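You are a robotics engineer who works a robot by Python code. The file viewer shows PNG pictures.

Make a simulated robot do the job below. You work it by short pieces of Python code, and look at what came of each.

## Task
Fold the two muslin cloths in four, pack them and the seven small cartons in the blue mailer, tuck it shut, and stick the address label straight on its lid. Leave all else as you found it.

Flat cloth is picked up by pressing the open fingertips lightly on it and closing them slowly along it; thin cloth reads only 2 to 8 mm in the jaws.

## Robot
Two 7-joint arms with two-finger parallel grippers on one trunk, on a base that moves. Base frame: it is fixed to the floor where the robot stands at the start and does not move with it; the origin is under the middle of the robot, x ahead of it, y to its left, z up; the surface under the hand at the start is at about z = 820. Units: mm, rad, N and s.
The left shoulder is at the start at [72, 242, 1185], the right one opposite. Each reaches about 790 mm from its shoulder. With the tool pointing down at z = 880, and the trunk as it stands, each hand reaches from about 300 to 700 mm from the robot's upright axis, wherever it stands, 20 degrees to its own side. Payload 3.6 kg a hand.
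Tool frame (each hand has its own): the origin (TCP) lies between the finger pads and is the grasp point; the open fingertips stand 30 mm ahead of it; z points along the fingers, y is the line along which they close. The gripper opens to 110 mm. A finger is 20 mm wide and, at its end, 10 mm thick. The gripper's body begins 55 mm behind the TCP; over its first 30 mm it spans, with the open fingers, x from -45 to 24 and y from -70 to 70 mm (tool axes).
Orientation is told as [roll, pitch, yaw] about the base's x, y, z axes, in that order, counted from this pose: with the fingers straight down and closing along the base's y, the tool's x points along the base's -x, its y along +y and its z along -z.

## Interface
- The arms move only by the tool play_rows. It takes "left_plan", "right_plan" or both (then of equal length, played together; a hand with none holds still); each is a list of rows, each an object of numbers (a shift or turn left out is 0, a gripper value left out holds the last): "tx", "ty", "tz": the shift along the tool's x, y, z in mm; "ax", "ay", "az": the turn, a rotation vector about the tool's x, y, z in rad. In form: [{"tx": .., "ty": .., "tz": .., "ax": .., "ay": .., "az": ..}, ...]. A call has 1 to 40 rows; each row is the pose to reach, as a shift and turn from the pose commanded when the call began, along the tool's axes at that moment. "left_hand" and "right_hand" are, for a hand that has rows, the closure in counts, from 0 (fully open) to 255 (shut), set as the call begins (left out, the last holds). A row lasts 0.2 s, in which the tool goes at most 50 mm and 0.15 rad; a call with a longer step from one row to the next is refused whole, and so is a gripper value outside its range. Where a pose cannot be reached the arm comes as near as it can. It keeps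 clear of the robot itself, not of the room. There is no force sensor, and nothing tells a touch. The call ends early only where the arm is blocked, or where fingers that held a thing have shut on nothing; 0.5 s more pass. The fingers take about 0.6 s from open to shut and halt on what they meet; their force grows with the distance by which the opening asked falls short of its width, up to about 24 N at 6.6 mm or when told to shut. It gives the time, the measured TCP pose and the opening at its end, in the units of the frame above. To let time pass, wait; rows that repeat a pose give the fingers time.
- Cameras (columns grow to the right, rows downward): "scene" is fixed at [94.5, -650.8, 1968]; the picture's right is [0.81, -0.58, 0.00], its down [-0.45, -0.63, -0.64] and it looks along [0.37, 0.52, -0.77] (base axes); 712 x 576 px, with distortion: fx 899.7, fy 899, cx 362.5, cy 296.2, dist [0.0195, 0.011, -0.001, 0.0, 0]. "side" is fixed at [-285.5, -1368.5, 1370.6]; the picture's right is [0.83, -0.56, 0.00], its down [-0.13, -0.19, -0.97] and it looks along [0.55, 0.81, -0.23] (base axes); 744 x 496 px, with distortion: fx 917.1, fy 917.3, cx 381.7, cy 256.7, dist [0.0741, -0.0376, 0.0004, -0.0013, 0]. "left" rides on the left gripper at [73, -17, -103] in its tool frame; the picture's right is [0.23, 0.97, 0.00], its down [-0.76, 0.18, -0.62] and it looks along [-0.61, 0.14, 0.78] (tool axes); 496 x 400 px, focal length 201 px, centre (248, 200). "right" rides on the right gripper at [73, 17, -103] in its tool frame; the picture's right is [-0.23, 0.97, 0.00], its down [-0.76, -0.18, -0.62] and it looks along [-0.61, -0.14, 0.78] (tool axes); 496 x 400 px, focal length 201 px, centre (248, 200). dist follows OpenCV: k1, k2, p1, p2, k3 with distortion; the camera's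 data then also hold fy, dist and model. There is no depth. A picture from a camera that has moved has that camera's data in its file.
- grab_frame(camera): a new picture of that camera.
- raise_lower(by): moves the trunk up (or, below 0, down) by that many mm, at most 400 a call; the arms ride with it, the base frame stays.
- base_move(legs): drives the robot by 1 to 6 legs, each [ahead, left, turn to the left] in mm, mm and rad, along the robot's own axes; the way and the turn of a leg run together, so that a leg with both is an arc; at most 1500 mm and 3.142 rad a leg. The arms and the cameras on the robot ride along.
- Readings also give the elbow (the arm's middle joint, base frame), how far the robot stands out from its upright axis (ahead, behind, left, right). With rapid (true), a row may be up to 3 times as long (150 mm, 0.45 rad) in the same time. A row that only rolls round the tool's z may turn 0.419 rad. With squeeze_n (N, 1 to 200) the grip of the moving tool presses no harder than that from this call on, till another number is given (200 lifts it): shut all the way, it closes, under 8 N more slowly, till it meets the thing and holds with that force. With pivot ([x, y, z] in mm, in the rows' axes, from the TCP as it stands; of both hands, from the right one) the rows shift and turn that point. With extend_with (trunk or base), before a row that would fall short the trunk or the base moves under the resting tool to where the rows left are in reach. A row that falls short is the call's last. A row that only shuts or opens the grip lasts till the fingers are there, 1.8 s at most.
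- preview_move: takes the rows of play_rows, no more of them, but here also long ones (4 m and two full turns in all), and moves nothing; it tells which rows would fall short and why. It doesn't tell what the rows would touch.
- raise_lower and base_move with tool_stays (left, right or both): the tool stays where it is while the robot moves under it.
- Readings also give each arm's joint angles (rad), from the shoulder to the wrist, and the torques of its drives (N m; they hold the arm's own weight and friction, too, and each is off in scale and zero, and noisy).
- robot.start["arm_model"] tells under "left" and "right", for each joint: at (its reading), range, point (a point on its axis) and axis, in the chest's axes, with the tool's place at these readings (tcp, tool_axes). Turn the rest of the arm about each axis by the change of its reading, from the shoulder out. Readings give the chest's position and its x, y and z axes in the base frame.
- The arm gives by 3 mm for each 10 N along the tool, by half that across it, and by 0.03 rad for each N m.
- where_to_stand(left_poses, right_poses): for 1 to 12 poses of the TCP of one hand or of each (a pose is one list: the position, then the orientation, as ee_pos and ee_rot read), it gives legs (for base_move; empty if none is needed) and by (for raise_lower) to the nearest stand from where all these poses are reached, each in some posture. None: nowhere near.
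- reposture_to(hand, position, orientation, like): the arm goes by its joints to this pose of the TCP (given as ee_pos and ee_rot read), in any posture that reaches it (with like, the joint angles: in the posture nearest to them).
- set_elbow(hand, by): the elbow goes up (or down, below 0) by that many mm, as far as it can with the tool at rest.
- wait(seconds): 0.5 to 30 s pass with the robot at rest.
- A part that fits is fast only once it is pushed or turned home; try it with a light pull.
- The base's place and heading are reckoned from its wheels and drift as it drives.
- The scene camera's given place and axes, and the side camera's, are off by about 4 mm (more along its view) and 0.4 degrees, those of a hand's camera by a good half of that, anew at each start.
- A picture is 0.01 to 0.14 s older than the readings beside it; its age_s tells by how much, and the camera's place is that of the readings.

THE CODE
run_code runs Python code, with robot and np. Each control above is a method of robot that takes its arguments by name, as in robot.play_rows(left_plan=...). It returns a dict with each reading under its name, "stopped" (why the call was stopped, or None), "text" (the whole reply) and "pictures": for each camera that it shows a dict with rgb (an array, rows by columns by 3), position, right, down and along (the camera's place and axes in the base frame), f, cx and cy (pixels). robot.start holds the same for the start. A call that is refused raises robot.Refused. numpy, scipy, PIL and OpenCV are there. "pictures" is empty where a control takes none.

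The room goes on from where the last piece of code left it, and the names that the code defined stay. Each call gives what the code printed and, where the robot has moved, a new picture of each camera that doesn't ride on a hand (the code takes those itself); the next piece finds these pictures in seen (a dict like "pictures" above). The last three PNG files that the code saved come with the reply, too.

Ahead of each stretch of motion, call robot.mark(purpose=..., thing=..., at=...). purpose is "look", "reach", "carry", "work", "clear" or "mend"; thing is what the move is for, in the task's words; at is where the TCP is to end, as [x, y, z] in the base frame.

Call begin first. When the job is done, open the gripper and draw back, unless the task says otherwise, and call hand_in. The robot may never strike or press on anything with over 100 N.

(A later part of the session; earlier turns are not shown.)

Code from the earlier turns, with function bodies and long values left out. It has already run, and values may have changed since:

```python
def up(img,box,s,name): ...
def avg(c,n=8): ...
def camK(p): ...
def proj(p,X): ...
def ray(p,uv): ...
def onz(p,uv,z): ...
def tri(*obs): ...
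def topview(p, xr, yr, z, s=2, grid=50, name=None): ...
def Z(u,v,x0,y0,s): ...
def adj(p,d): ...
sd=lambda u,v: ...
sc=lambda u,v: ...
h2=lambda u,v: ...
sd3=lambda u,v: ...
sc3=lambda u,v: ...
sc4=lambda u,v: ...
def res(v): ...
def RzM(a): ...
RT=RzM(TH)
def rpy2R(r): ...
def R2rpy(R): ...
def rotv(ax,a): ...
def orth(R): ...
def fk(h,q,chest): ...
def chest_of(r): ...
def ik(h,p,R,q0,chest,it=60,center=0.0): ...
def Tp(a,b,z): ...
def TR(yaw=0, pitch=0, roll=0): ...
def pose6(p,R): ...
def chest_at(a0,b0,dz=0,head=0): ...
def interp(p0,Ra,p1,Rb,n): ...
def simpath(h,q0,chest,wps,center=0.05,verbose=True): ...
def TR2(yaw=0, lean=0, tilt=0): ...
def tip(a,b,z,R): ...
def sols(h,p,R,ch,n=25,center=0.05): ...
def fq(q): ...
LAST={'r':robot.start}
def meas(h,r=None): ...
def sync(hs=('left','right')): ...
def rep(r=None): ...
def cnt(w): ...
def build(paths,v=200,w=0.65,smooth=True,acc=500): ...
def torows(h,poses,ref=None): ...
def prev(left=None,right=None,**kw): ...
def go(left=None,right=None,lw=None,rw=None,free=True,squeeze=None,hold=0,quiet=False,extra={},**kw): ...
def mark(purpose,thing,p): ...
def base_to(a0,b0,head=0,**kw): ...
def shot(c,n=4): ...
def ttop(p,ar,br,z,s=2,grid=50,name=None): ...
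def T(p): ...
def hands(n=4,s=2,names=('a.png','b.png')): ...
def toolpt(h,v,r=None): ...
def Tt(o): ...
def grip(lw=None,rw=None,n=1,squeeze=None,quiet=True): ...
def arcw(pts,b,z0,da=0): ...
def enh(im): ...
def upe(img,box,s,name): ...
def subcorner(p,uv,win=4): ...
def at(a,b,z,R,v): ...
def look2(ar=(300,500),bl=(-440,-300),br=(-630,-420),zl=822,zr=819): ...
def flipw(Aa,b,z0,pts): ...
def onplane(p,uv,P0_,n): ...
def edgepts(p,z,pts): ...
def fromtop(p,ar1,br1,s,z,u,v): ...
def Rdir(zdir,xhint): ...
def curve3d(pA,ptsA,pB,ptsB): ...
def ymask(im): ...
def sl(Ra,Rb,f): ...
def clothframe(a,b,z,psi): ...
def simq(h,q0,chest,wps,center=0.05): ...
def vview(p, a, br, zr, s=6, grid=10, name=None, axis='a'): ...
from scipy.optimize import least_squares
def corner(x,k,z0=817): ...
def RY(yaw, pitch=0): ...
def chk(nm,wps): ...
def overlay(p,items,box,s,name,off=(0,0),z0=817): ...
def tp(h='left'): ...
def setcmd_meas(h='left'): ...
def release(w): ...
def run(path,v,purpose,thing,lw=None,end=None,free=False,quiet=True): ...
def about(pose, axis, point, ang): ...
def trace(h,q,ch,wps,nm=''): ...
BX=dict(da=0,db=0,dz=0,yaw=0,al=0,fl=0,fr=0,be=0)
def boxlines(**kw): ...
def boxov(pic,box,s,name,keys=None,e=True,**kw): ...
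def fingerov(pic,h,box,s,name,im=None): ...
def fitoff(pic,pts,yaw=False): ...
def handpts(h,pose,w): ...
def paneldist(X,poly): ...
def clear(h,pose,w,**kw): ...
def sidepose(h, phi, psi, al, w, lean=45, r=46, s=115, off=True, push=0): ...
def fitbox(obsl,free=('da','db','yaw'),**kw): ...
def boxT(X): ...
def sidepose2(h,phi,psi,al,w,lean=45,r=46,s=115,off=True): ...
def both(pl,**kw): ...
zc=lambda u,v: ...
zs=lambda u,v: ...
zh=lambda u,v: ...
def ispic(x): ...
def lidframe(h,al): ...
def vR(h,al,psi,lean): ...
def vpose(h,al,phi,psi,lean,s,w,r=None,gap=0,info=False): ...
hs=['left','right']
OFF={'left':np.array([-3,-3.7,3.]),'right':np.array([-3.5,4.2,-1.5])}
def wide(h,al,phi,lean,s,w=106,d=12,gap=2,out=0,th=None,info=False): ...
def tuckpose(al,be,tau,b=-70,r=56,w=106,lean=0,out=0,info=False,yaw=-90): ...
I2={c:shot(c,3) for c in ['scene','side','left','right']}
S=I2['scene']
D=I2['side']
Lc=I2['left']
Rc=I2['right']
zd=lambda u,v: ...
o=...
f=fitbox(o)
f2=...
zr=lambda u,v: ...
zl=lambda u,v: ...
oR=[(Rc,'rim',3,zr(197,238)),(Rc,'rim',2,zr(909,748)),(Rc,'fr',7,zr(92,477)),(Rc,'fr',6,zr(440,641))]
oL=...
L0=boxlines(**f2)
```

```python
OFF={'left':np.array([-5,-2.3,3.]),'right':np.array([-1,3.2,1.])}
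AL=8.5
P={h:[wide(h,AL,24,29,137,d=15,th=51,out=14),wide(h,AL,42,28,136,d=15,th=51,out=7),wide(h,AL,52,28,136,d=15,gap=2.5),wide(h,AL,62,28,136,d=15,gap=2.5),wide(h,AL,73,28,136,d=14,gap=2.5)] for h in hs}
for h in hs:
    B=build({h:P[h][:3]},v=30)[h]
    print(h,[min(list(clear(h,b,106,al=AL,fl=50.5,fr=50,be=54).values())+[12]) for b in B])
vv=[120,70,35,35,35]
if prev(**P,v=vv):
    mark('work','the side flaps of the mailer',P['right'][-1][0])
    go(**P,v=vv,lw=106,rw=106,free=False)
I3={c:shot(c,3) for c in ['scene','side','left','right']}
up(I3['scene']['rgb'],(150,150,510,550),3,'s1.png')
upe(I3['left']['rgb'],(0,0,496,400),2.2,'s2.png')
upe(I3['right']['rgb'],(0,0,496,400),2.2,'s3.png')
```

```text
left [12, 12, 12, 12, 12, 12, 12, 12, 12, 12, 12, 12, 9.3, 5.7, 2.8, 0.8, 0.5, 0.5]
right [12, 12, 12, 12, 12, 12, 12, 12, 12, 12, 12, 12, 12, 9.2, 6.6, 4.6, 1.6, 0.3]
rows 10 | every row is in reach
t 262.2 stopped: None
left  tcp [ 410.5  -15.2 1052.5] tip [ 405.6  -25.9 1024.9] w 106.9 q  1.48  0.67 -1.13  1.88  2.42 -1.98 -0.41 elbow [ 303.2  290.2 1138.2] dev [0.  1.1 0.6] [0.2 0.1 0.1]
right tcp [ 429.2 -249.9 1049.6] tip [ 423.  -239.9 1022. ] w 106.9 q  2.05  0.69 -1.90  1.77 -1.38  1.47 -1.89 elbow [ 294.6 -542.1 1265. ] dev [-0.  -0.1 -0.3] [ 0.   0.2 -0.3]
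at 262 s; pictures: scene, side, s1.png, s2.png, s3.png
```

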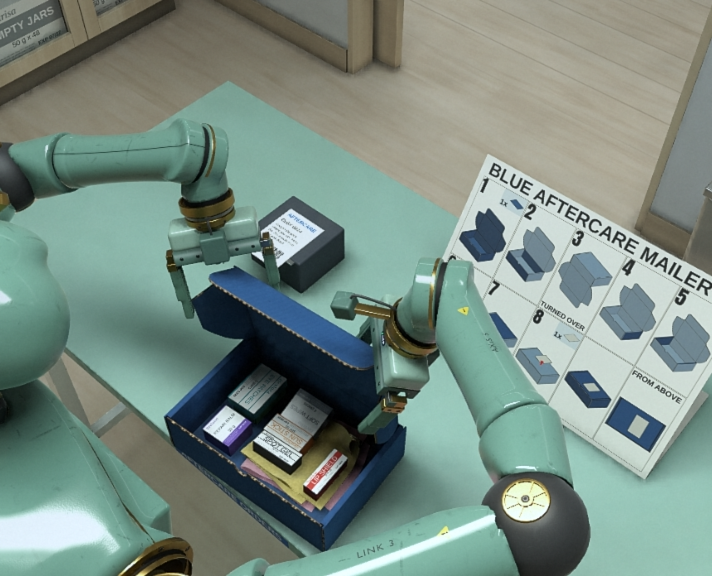

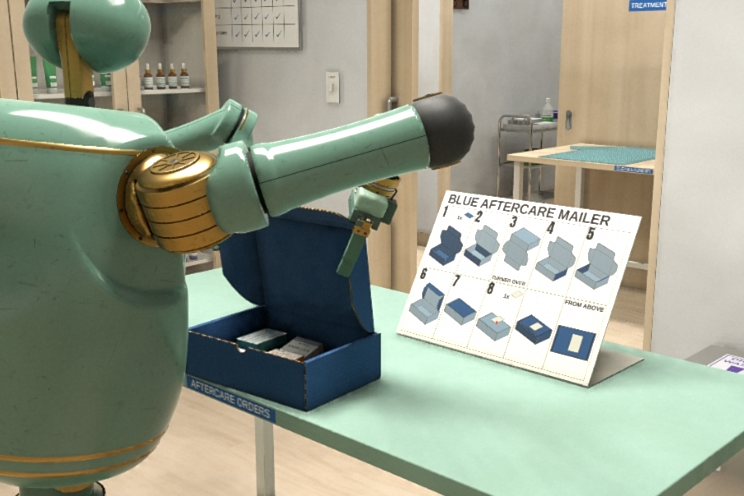

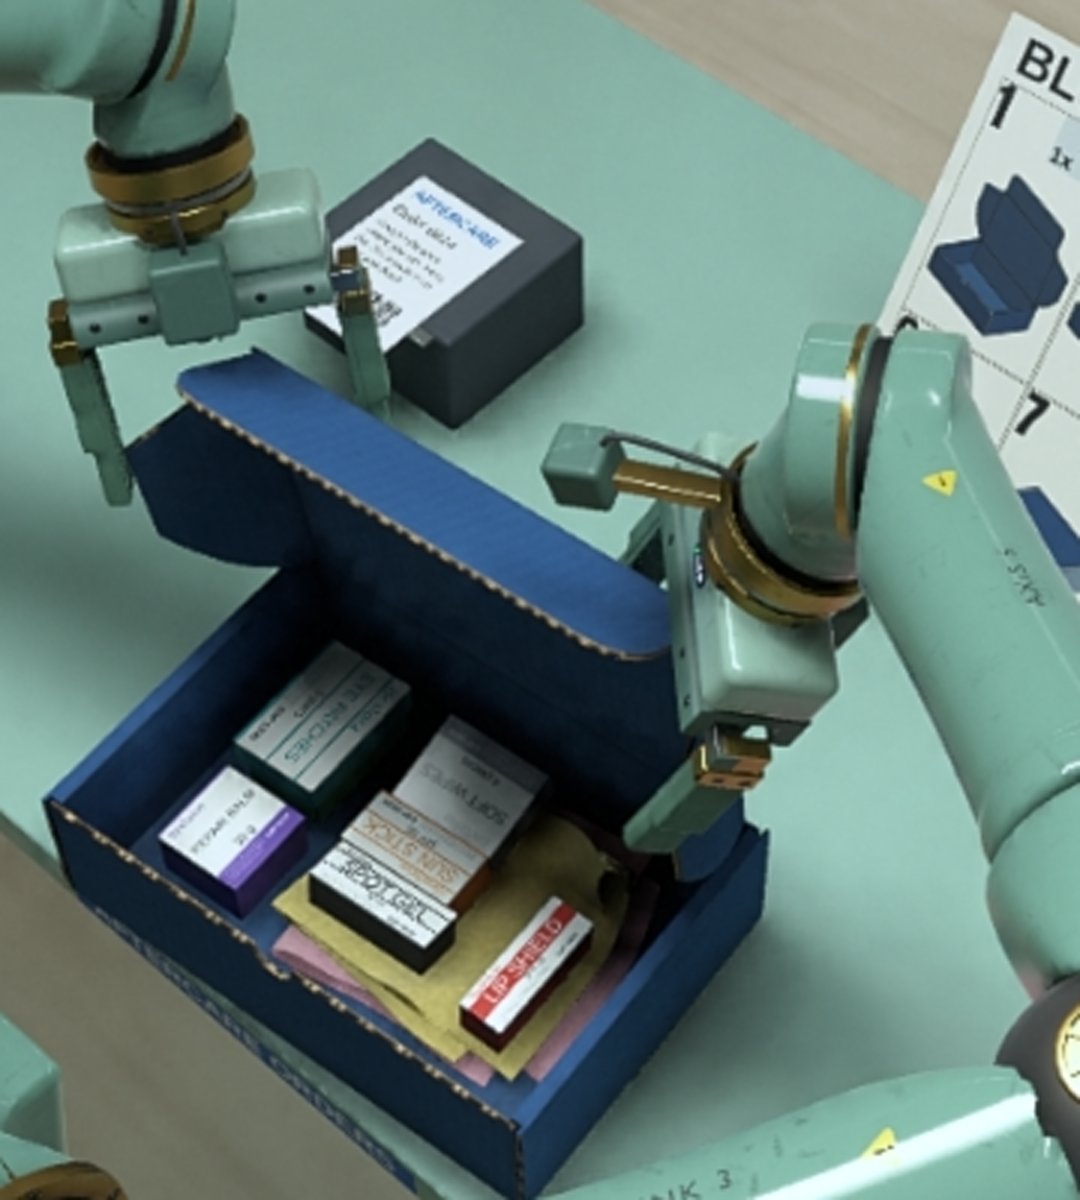

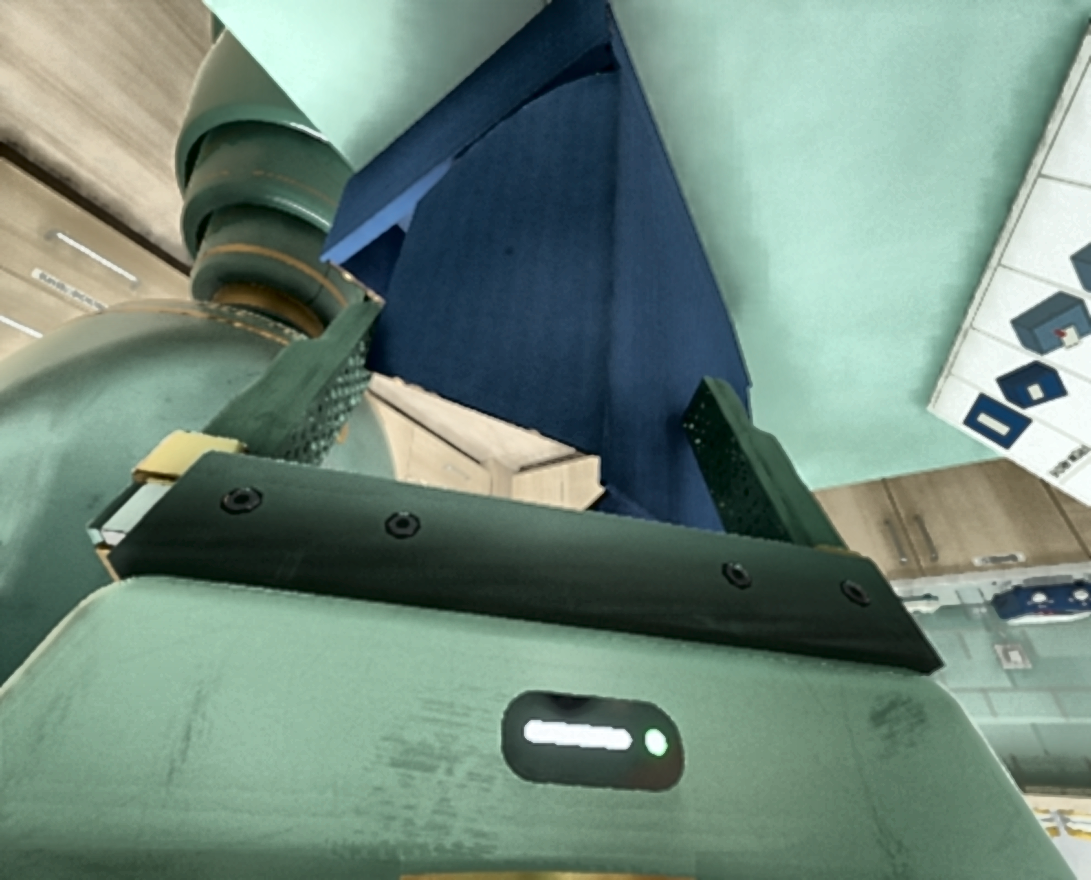

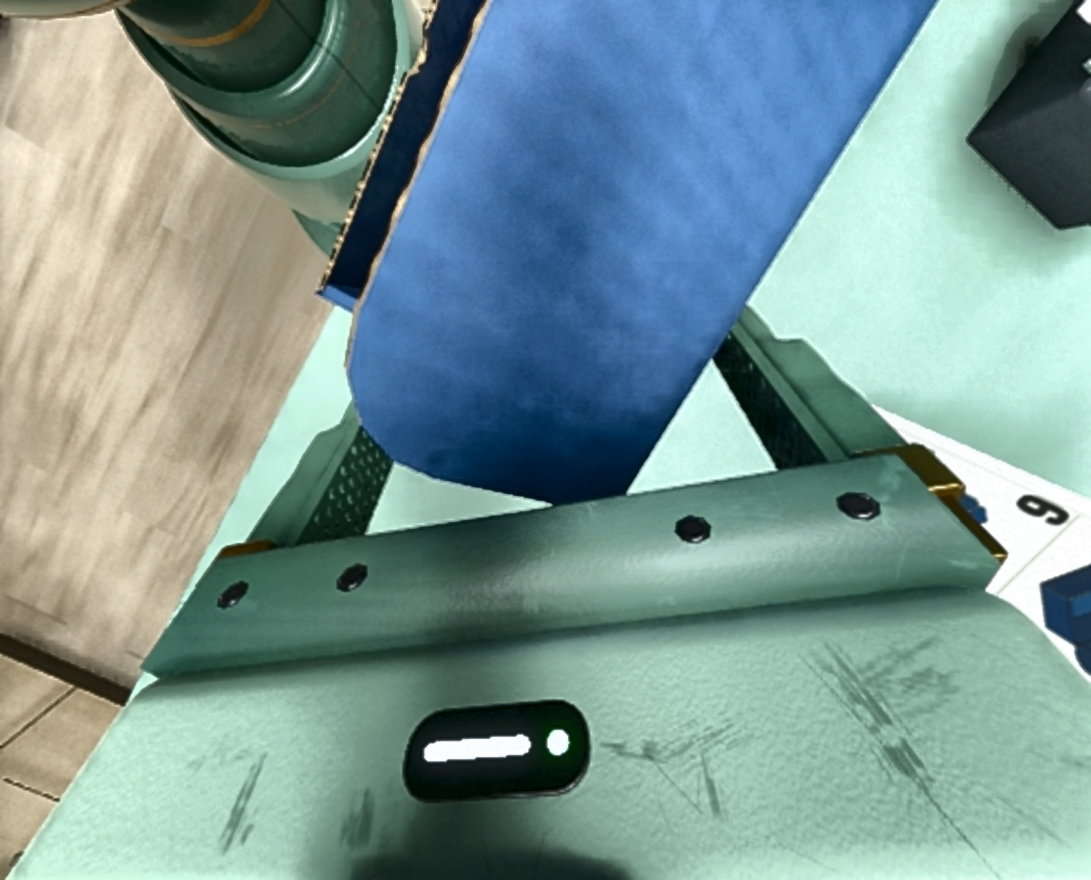

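```python
S=I3['scene'];D=I3['side'];Lc=I3['left'];Rc=I3['right']
zs=lambda u,v:Z(u,v,150,150,3)
o=[(S,'rim',0,zs(43,801)),(S,'foot',0,zs(70,890)),(S,'rim',2,zs(768,832)),(S,'foot',2,zs(762,915)),(S,'rim',3,zs(521,1131)),(D,'foot',3,(307,410.5)),(D,'foot',2,(381,376))]
BX0=dict(BX)
f=fitbox(o); BX.update(f)
f2=fitbox([(S,'fl',7,zs(124,451)),(S,'fl',6,zs(160,535)),(S,'fr',6,zs(675,872)),(S,'lid',1,zs(253,347))],free=('al','fl','fr'),al=10,fl=70,fr=70)
boxov(S,(150,150,510,560),3,'s1.png',be=54,**f2)
im=boxov(D,(170,180,410,420),4.5,'s2.png',be=54,**f2); fingerov(D,'right',(170,180,410,420),4.5,'s2.png',im)
im=boxov(Lc,(0,0,496,400),2.2,'s3.png',be=54,**f2); fingerov(Lc,'left',(0,0,496,400),2.2,'s3.png',im)
for h in hs:
    O,u,n,ob,sg=lidframe(h,f2['al']); p,R=meas(h); w=106.9
    for nm,c in[('front',[(x,-w/2,30) for x in(-9.5,9.5)]),('rear',[(x,w/2,30) for x in(-9.5,9.5)])]:
        for cc in c:
            X=T(p+R@np.array(cc))-OFF[h]-O; print(h,nm,'ob %.1f n %.1f s %.1f'%(X@ob,X@n,X@u))
print(cnt(106),cnt(50))
```

```text
{'da': np.float64(-60.8), 'db': np.float64(-19.9), 'yaw': np.float64(5.3)} res 1.76
{'al': np.float64(7.8), 'fl': np.float64(64.5), 'fr': np.float64(79.4)} res 0.83
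left front ob 21.0 n 73.1 s 135.4
left front ob 33.0 n 61.3 s 126.6
left rear ob -53.6 n -3.5 s 136.4
left rear ob -41.6 n -15.3 s 127.6
right front ob 15.2 n 71.3 s 127.1
right front ob 2.4 n 82.2 s 135.8
right rear ob -54.2 n -10.1 s 127.4
right rear ob -67.0 n 0.9 s 136.2
9 139
at 262 s; pictures: s1.png, s2.png, s3.png
```

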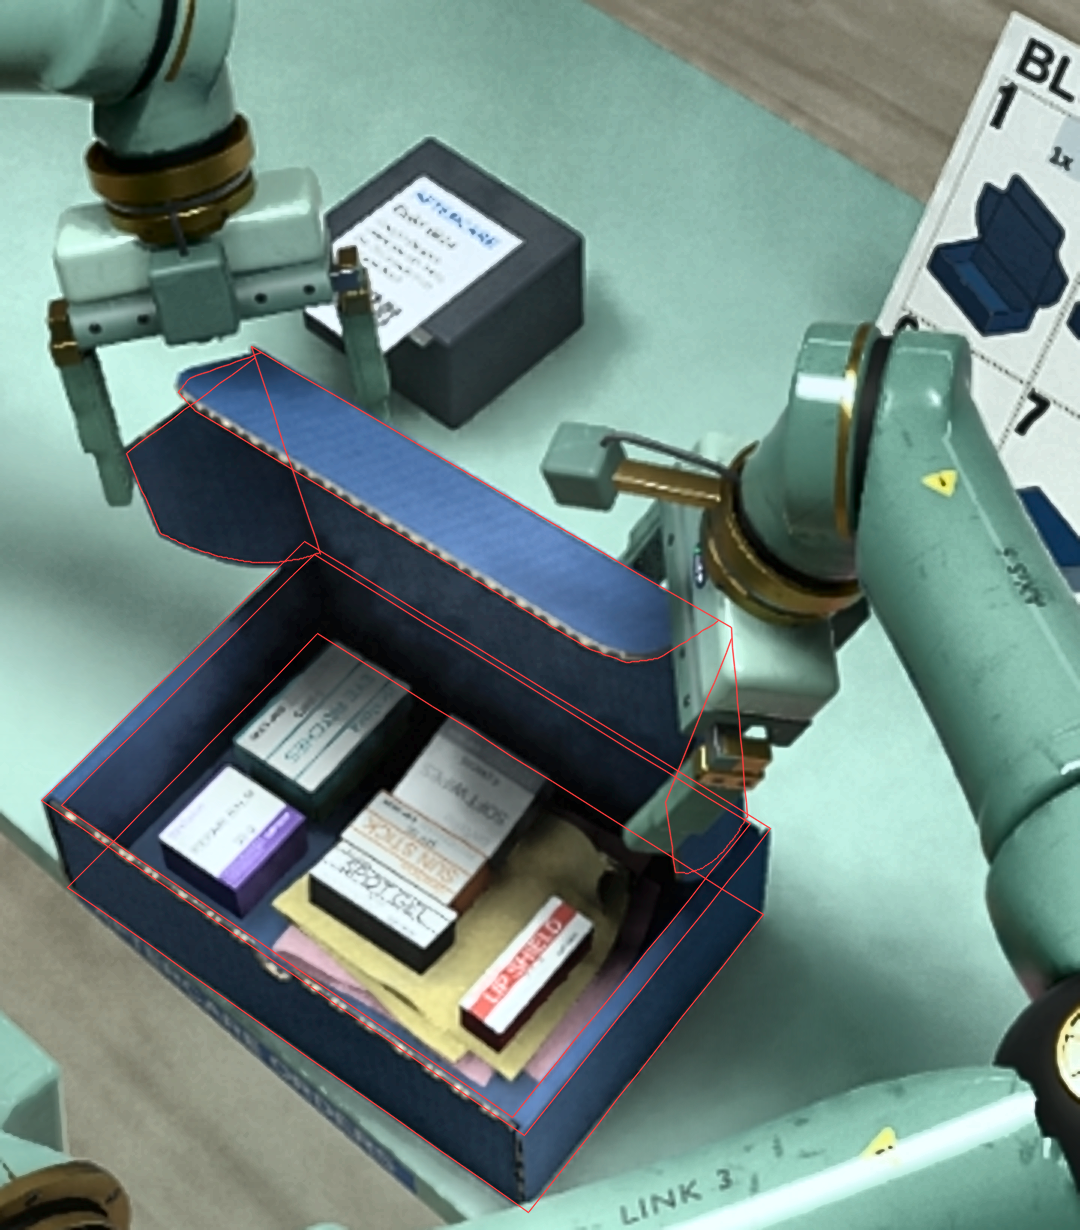

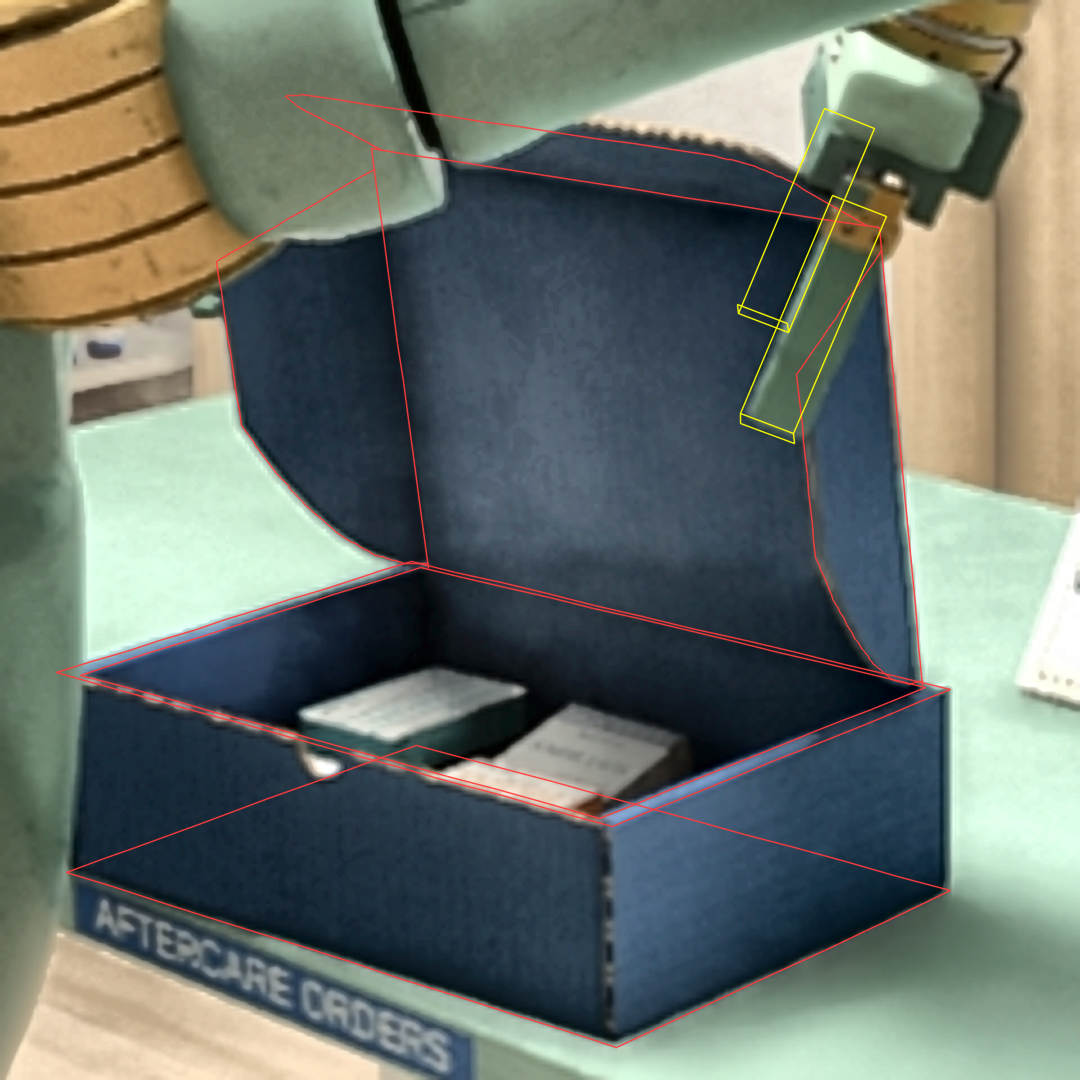

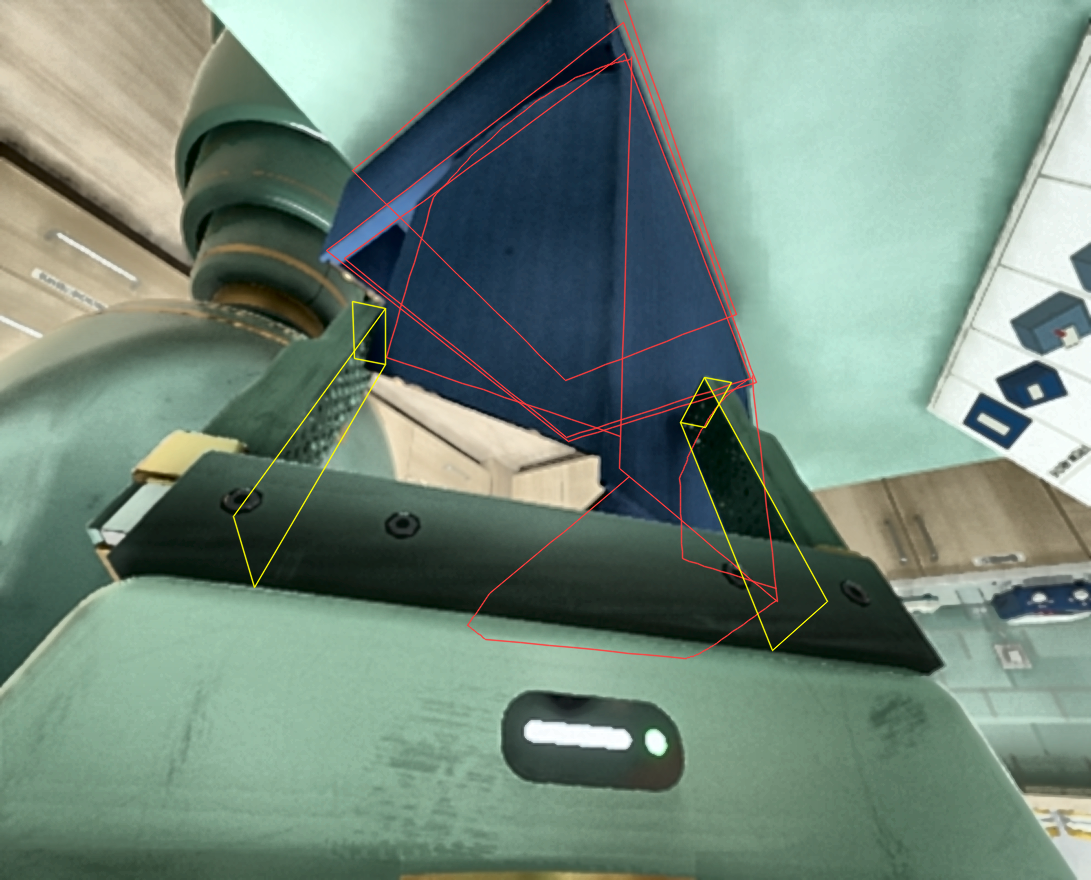

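```python
OFF={'left':np.array([-5,-2.3,3.]),'right':np.array([-3.5,3.2,1.])}
B1_=dict(BX)
def withbox(fn,**kw):
    old=dict(BX); BX.update(kw)
    try: return fn()
    finally: BX.clear(); BX.update(old)
P={}
for h in hs:
    f0=64.5 if h=='left' else 79
    P[h]=[wide(h,7.8,(f0+90)/2,28,136,d=14.5,gap=3),wide(h,7.5,91,28,136,d=14,gap=3),wide(h,4,96,28,136,d=14,gap=3)]
    P[h]+=[withbox(lambda:wide(h,al,96,28,136,d=14,gap=3),da=da,db=db,yaw=yw) for al,da,db,yw in[(0,-55,-19,5.1),(-1,-28,-13,3.5),(-1,2,-6,1.5)]]
    print(h,[np.round(T(p[0]+30*p[1][:,2])) for p in P[h]])
vv=[35,35,35,45,55,55]
if prev(**P,v=vv):
    mark('mend','the mailer, back to its place',P['right'][-1][0])
    go(**P,v=vv,free=False)
I4={c:shot(c,3) for c in ['scene','side','left','right']}
up(I4['scene']['rgb'],(150,150,510,550),3,'s1.png')
upe(I4['left']['rgb'],(0,0,496,400),2.2,'s2.png')
up(I4['side']['rgb'],(190,170,430,410),4.5,'s3.png')
```

```text
left [array([ 406.,  -39., 1025.]), array([ 407.,  -53., 1025.]), array([ 415.,  -59., 1028.]), array([ 431.,  -57., 1030.]), array([ 462.,  -53., 1031.]), array([ 495.,  -48., 1031.])]
right [array([ 425., -235., 1023.]), array([ 425., -227., 1023.]), array([ 432., -221., 1026.]), array([ 447., -219., 1028.]), array([ 474., -215., 1029.]), array([ 501., -210., 1029.])]
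rows 14 | every row is in reach
t 265.6 stopped: None
left  tcp [ 504.9  -36.6 1056.5] tip [ 495.7  -47.7 1030.2] w 107.6 q  1.58  0.39 -1.20  1.23  2.61 -2.17 -0.58 elbow [ 343.4  212.  1157.9] dev [ 0.4 -0.  -0.4] [-0.1 -0.   0.2]
right tcp [ 510.1 -220.9 1055. ] tip [ 500.2 -210.4 1028.7] w 106.7 q  1.98  0.38 -1.94  1.17 -1.28  1.75 -2.17 elbow [ 339.  -455.9 1255.2] dev [-0.9 -0.2  0.1] [-0.1  0.2  0.1]
at 266 s; pictures: scene, side, s1.png, s2.png, s3.png
```

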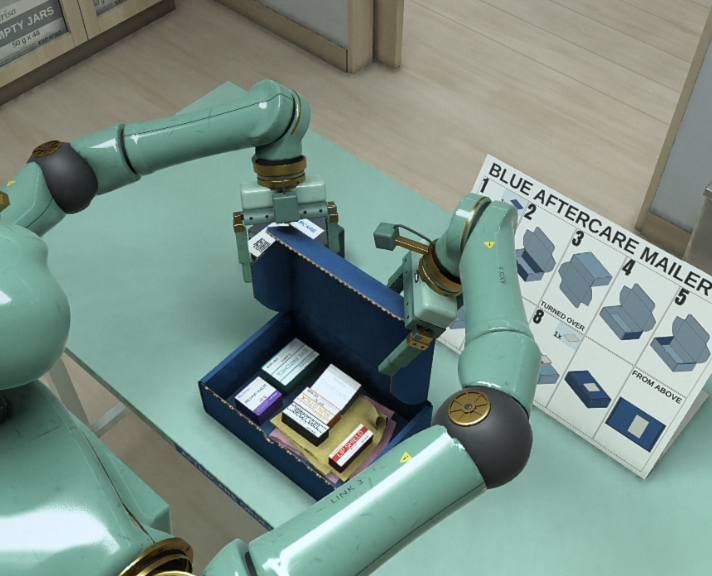

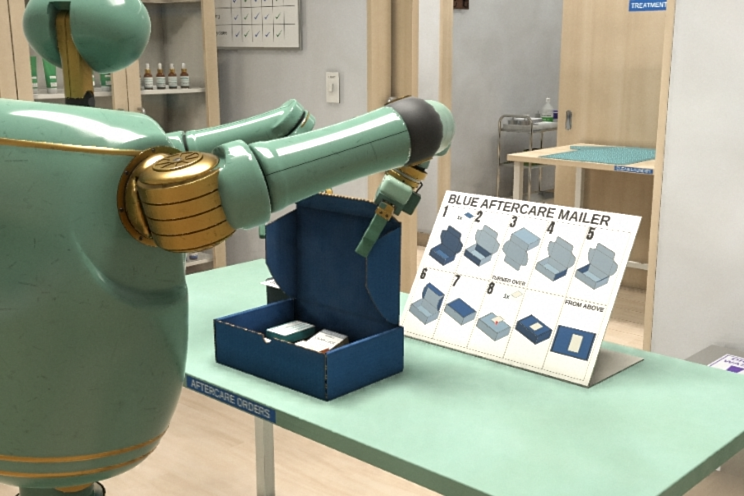

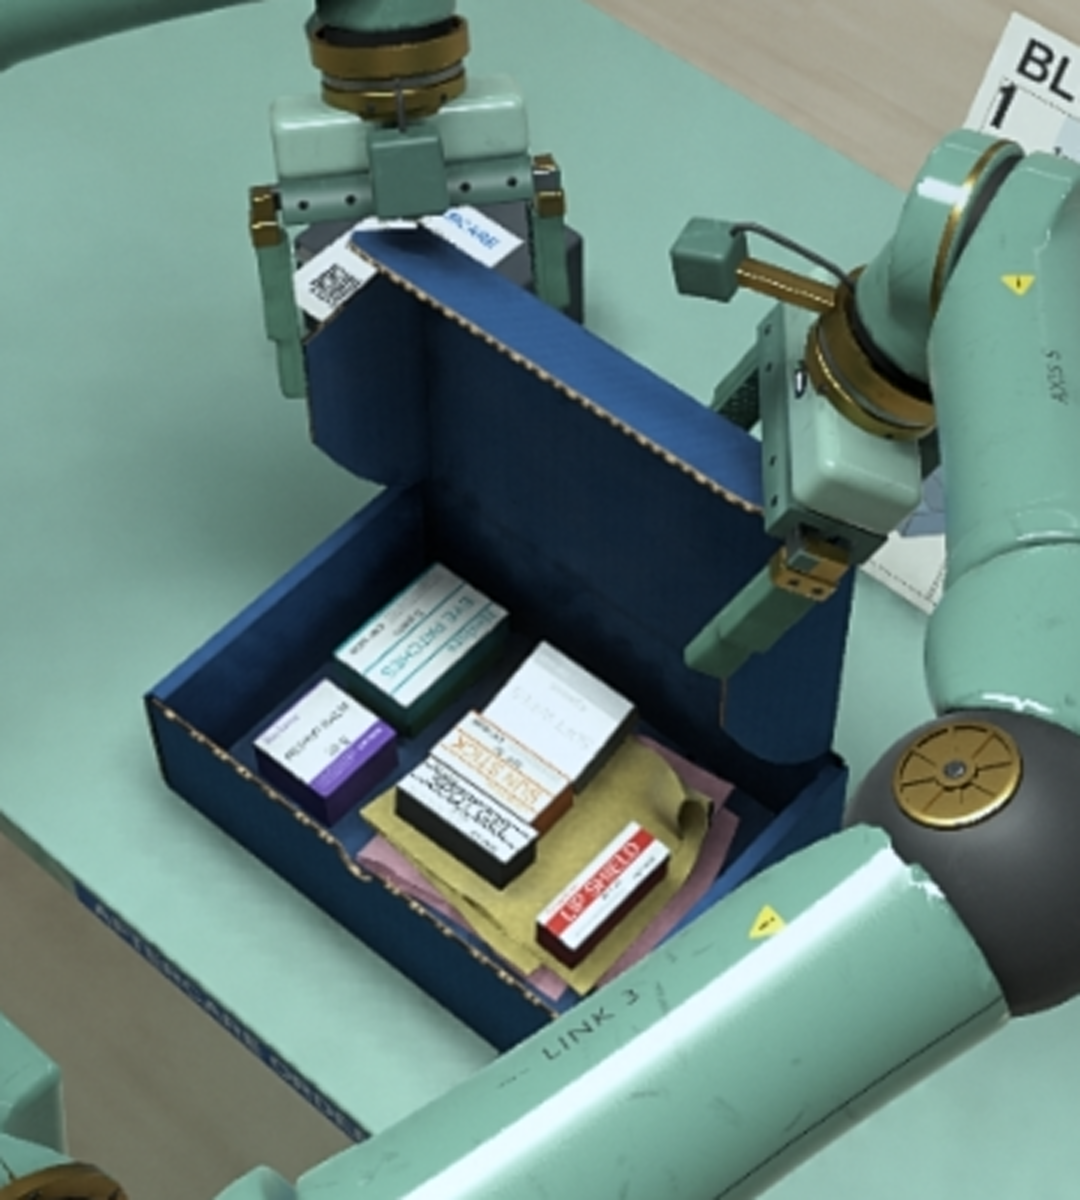

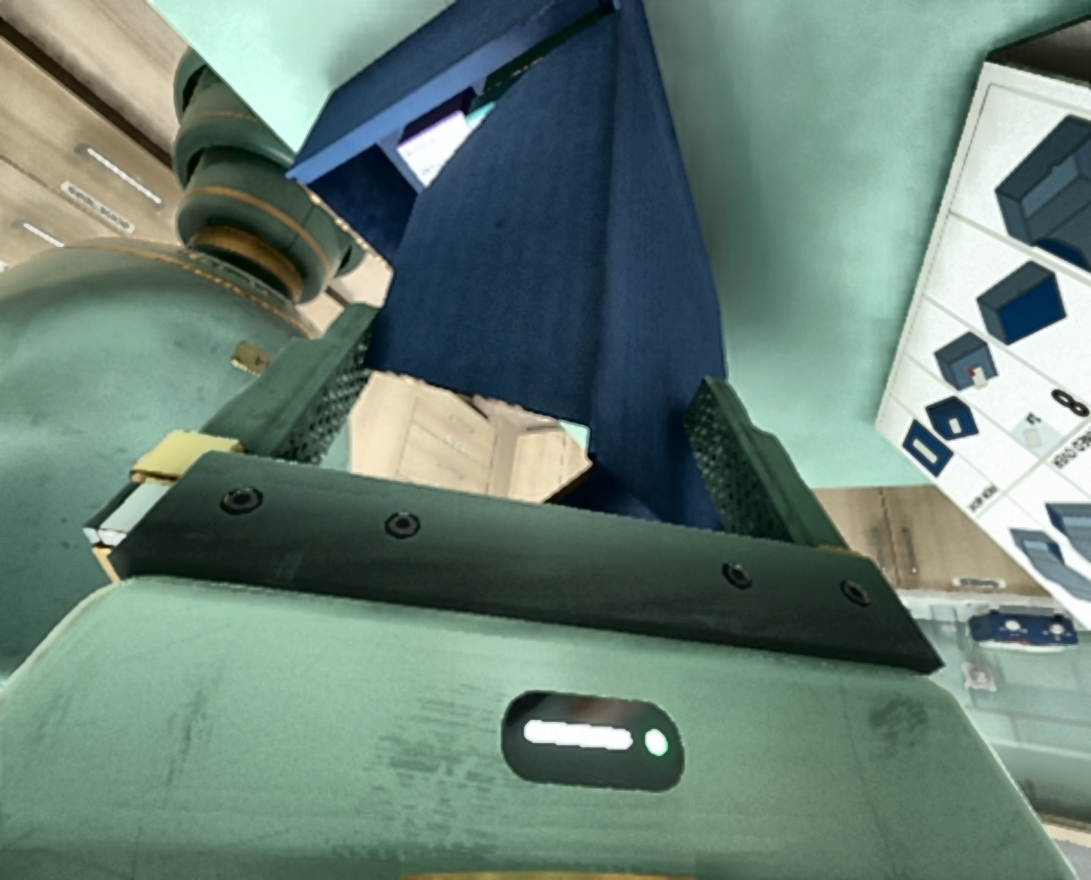

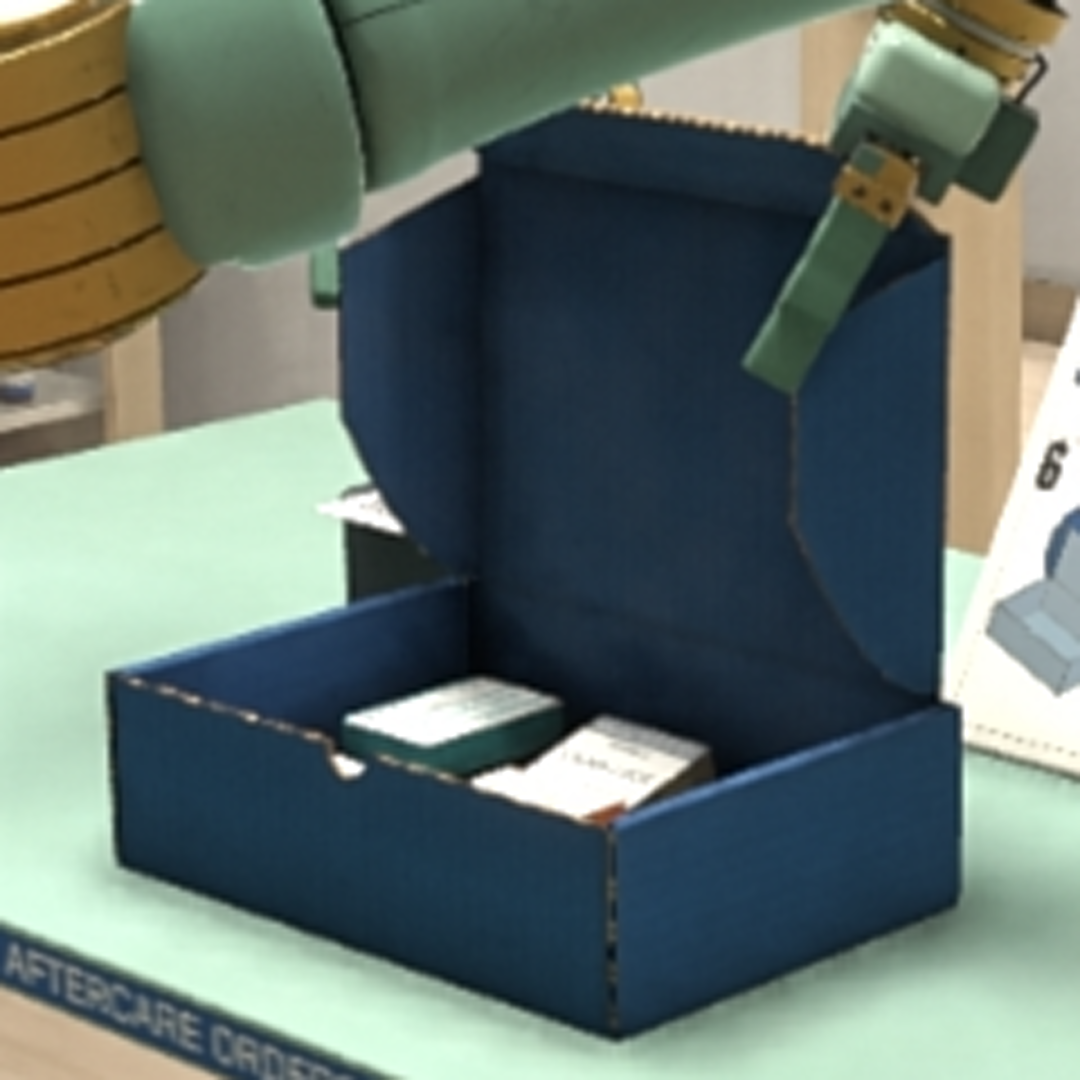

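```python
S=I4['scene'];D=I4['side'];Lc=I4['left'];Rc=I4['right']
zd=lambda u,v:Z(u,v,190,170,4.5)
o=[(S,'rim',0,zs(144,698)),(S,'foot',0,zs(164,786)),(S,'rim',2,zs(849,767)),(D,'foot',3,zd(618,1041)),(D,'foot',2,zd(961,905)),(D,'foot',0,zd(117,865)),(D,'rim',0,zd(106,675)),(D,'rim',2,zd(962,708)),(D,'rim',3,zd(617,828))]
f=fitbox(o); BX.update(f)
f2=fitbox([(S,'fl',7,zs(306,340)),(S,'fl',6,zs(313,441)),(S,'fr',6,zs(723,722)),(D,'fl',7,zd(340,250)),(D,'fl',6,zd(343,416)),(D,'fr',6,zd(792,520)),(D,'lid',2,zd(948,238)),(D,'lid',1,zd(478,150))],free=('al','fl','fr'),al=0,fl=90,fr=90)
boxov(S,(150,150,510,560),3,'s1.png',be=54,**f2)
im=boxov(D,(190,170,430,410),4.5,'s2.png',be=54,**f2)
def fingers(al):
    for h in hs:
        O,u,n,ob,sg=lidframe(h,al); p,R=meas(h); w=LAST['r'][h+'_gripper_width']
        for nm,c in[('front',[(x,-w/2,30) for x in(-9.5,9.5)]),('rear',[(x,w/2,30) for x in(-9.5,9.5)])]:
            print(h,nm,' | '.join('ob %.1f n %.1f s %.1f'%tuple((T(p+R@np.array(cc))-OFF[h]-O)@np.c_[ob,n,u]) for cc in c))
fingers(f2['al'])
```

```text
{'da': np.float64(-0.8), 'db': np.float64(-19.5), 'yaw': np.float64(1.3)} res 0.96
{'al': np.float64(-2.5), 'fl': np.float64(83.5), 'fr': np.float64(104.4)} res 1.62
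left front ob -2.6 n 78.0 s 133.6 | ob 10.3 n 67.1 s 125.0
left rear ob -71.1 n -4.9 s 135.9 | ob -58.2 n -15.8 s 127.3
right front ob -16.5 n 67.0 s 125.7 | ob -29.3 n 78.0 s 134.3
right rear ob -85.5 n -14.4 s 127.5 | ob -98.3 n -3.3 s 136.1
at 266 s; pictures: s1.png, s2.png
```

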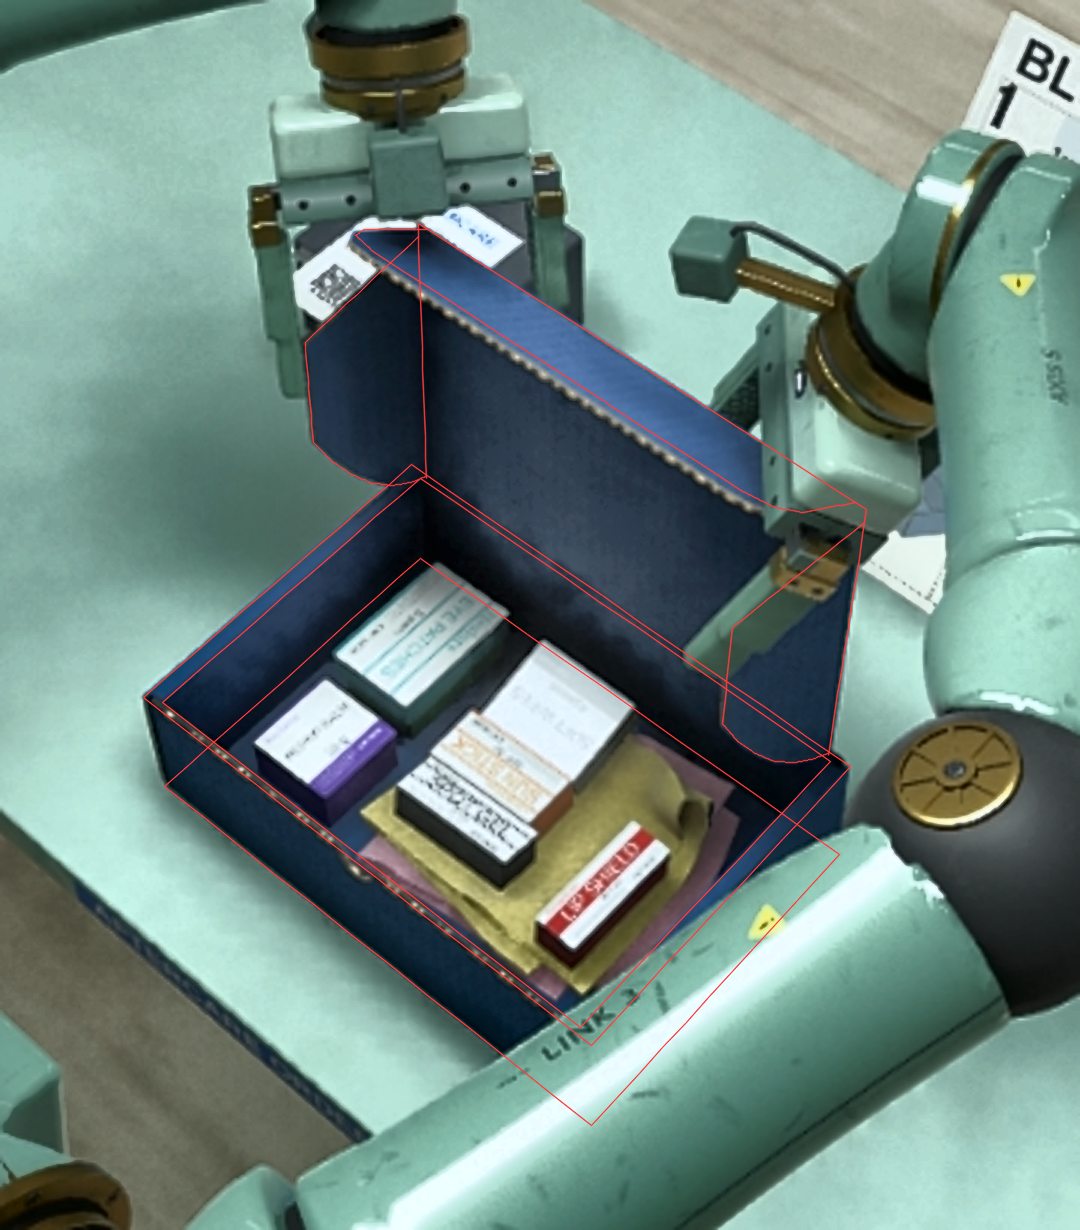

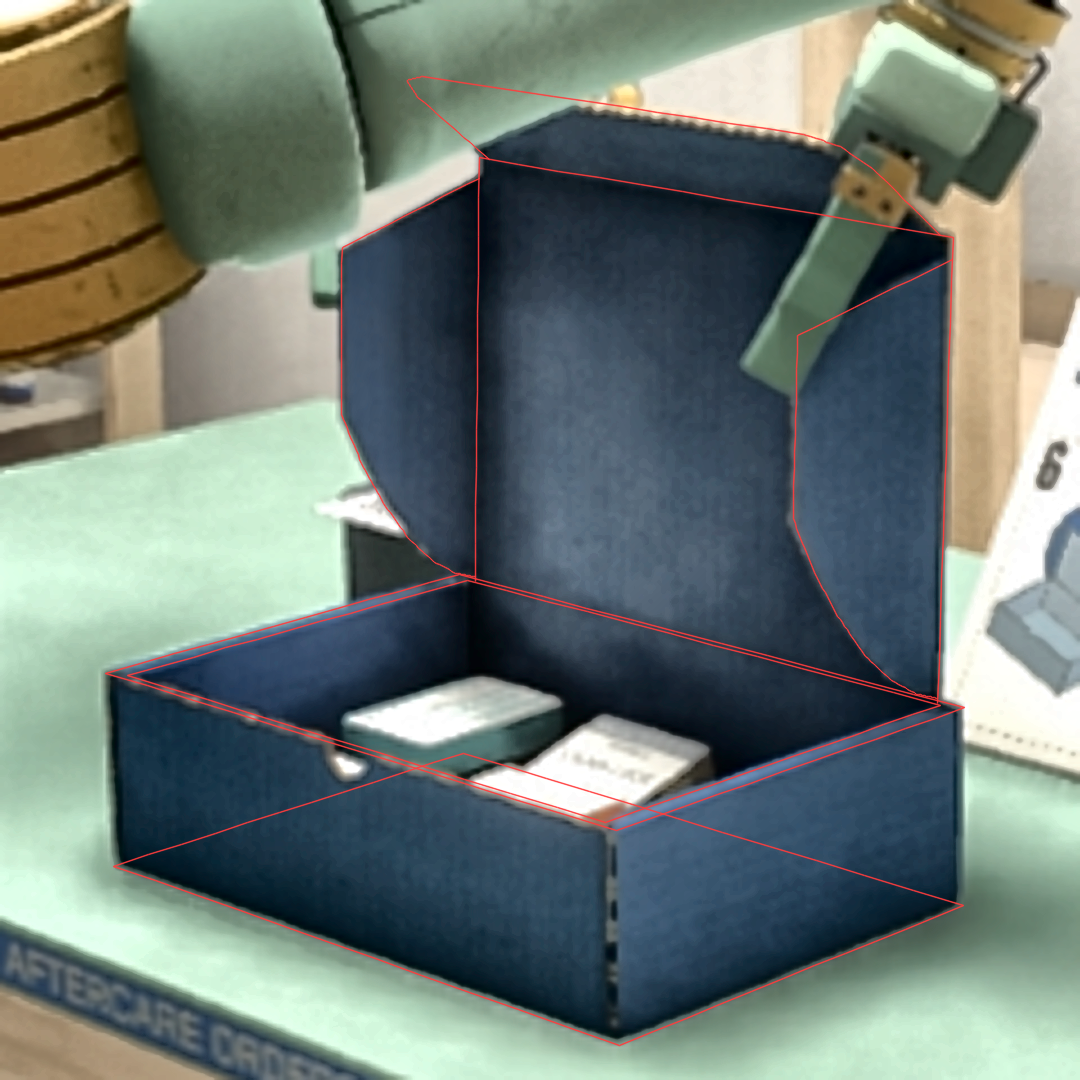

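```python
PH={'left':98,'right':104}
P={}
for h in hs:
    f0=83.5 if h=='left' else 104
    P[h]=[wide(h,1,f0+(PH[h]-f0)*.45,28,136,d=14,gap=4.5),wide(h,6,PH[h],28,136,d=14,gap=4.8),wide(h,14,PH[h],32,135,d=14,gap=4.5),wide(h,24,PH[h],39,134,d=14,gap=4.5)]
    print(h,[np.round(T(p[0]+30*p[1][:,2])) for p in P[h]])
vv=[35,40,45,45]
if prev(**P,v=vv):
    mark('work','the lid of the mailer',P['right'][-1][0])
    go(**P,v=vv,free=False)
I5={c:shot(c,3) for c in ['scene','side','left','right']}
up(I5['scene']['rgb'],(150,150,510,550),3,'s1.png')
upe(I5['left']['rgb'],(0,0,496,400),2.2,'s2.png')
up(I5['side']['rgb'],(190,170,430,410),4.5,'s3.png')
```

```text
left [array([ 489.,  -54., 1029.]), array([ 478.,  -63., 1026.]), array([ 461.,  -64., 1017.]), array([ 441.,  -65., 1003.])]
right [array([ 495., -215., 1028.]), array([ 484., -215., 1024.]), array([ 466., -215., 1015.]), array([ 447., -215., 1001.])]
rows 9 | every row is in reach
t 268.0 stopped: None
left  tcp [ 442.4  -50.1 1031.2] tip [ 441.5  -64.9 1005.1] w 106.9 q  1.29  0.59 -0.99  1.85  2.14 -1.83 -0.61 elbow [ 301.4  270.1 1091. ] dev [-0.2  0.2  2. ] [-0.3 -0.1  0.4]
right tcp [ 447.8 -230.  1027.9] tip [ 445.8 -215.5 1001.7] w 106.5 q  1.95  0.73 -1.86  1.82 -1.40  1.19 -1.80 elbow [ 292.9 -554.  1238. ] dev [-1.  -0.7  0.4] [ 0.1  0.2 -0. ]
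at 268 s; pictures: scene, side, s1.png, s2.png, s3.png
```

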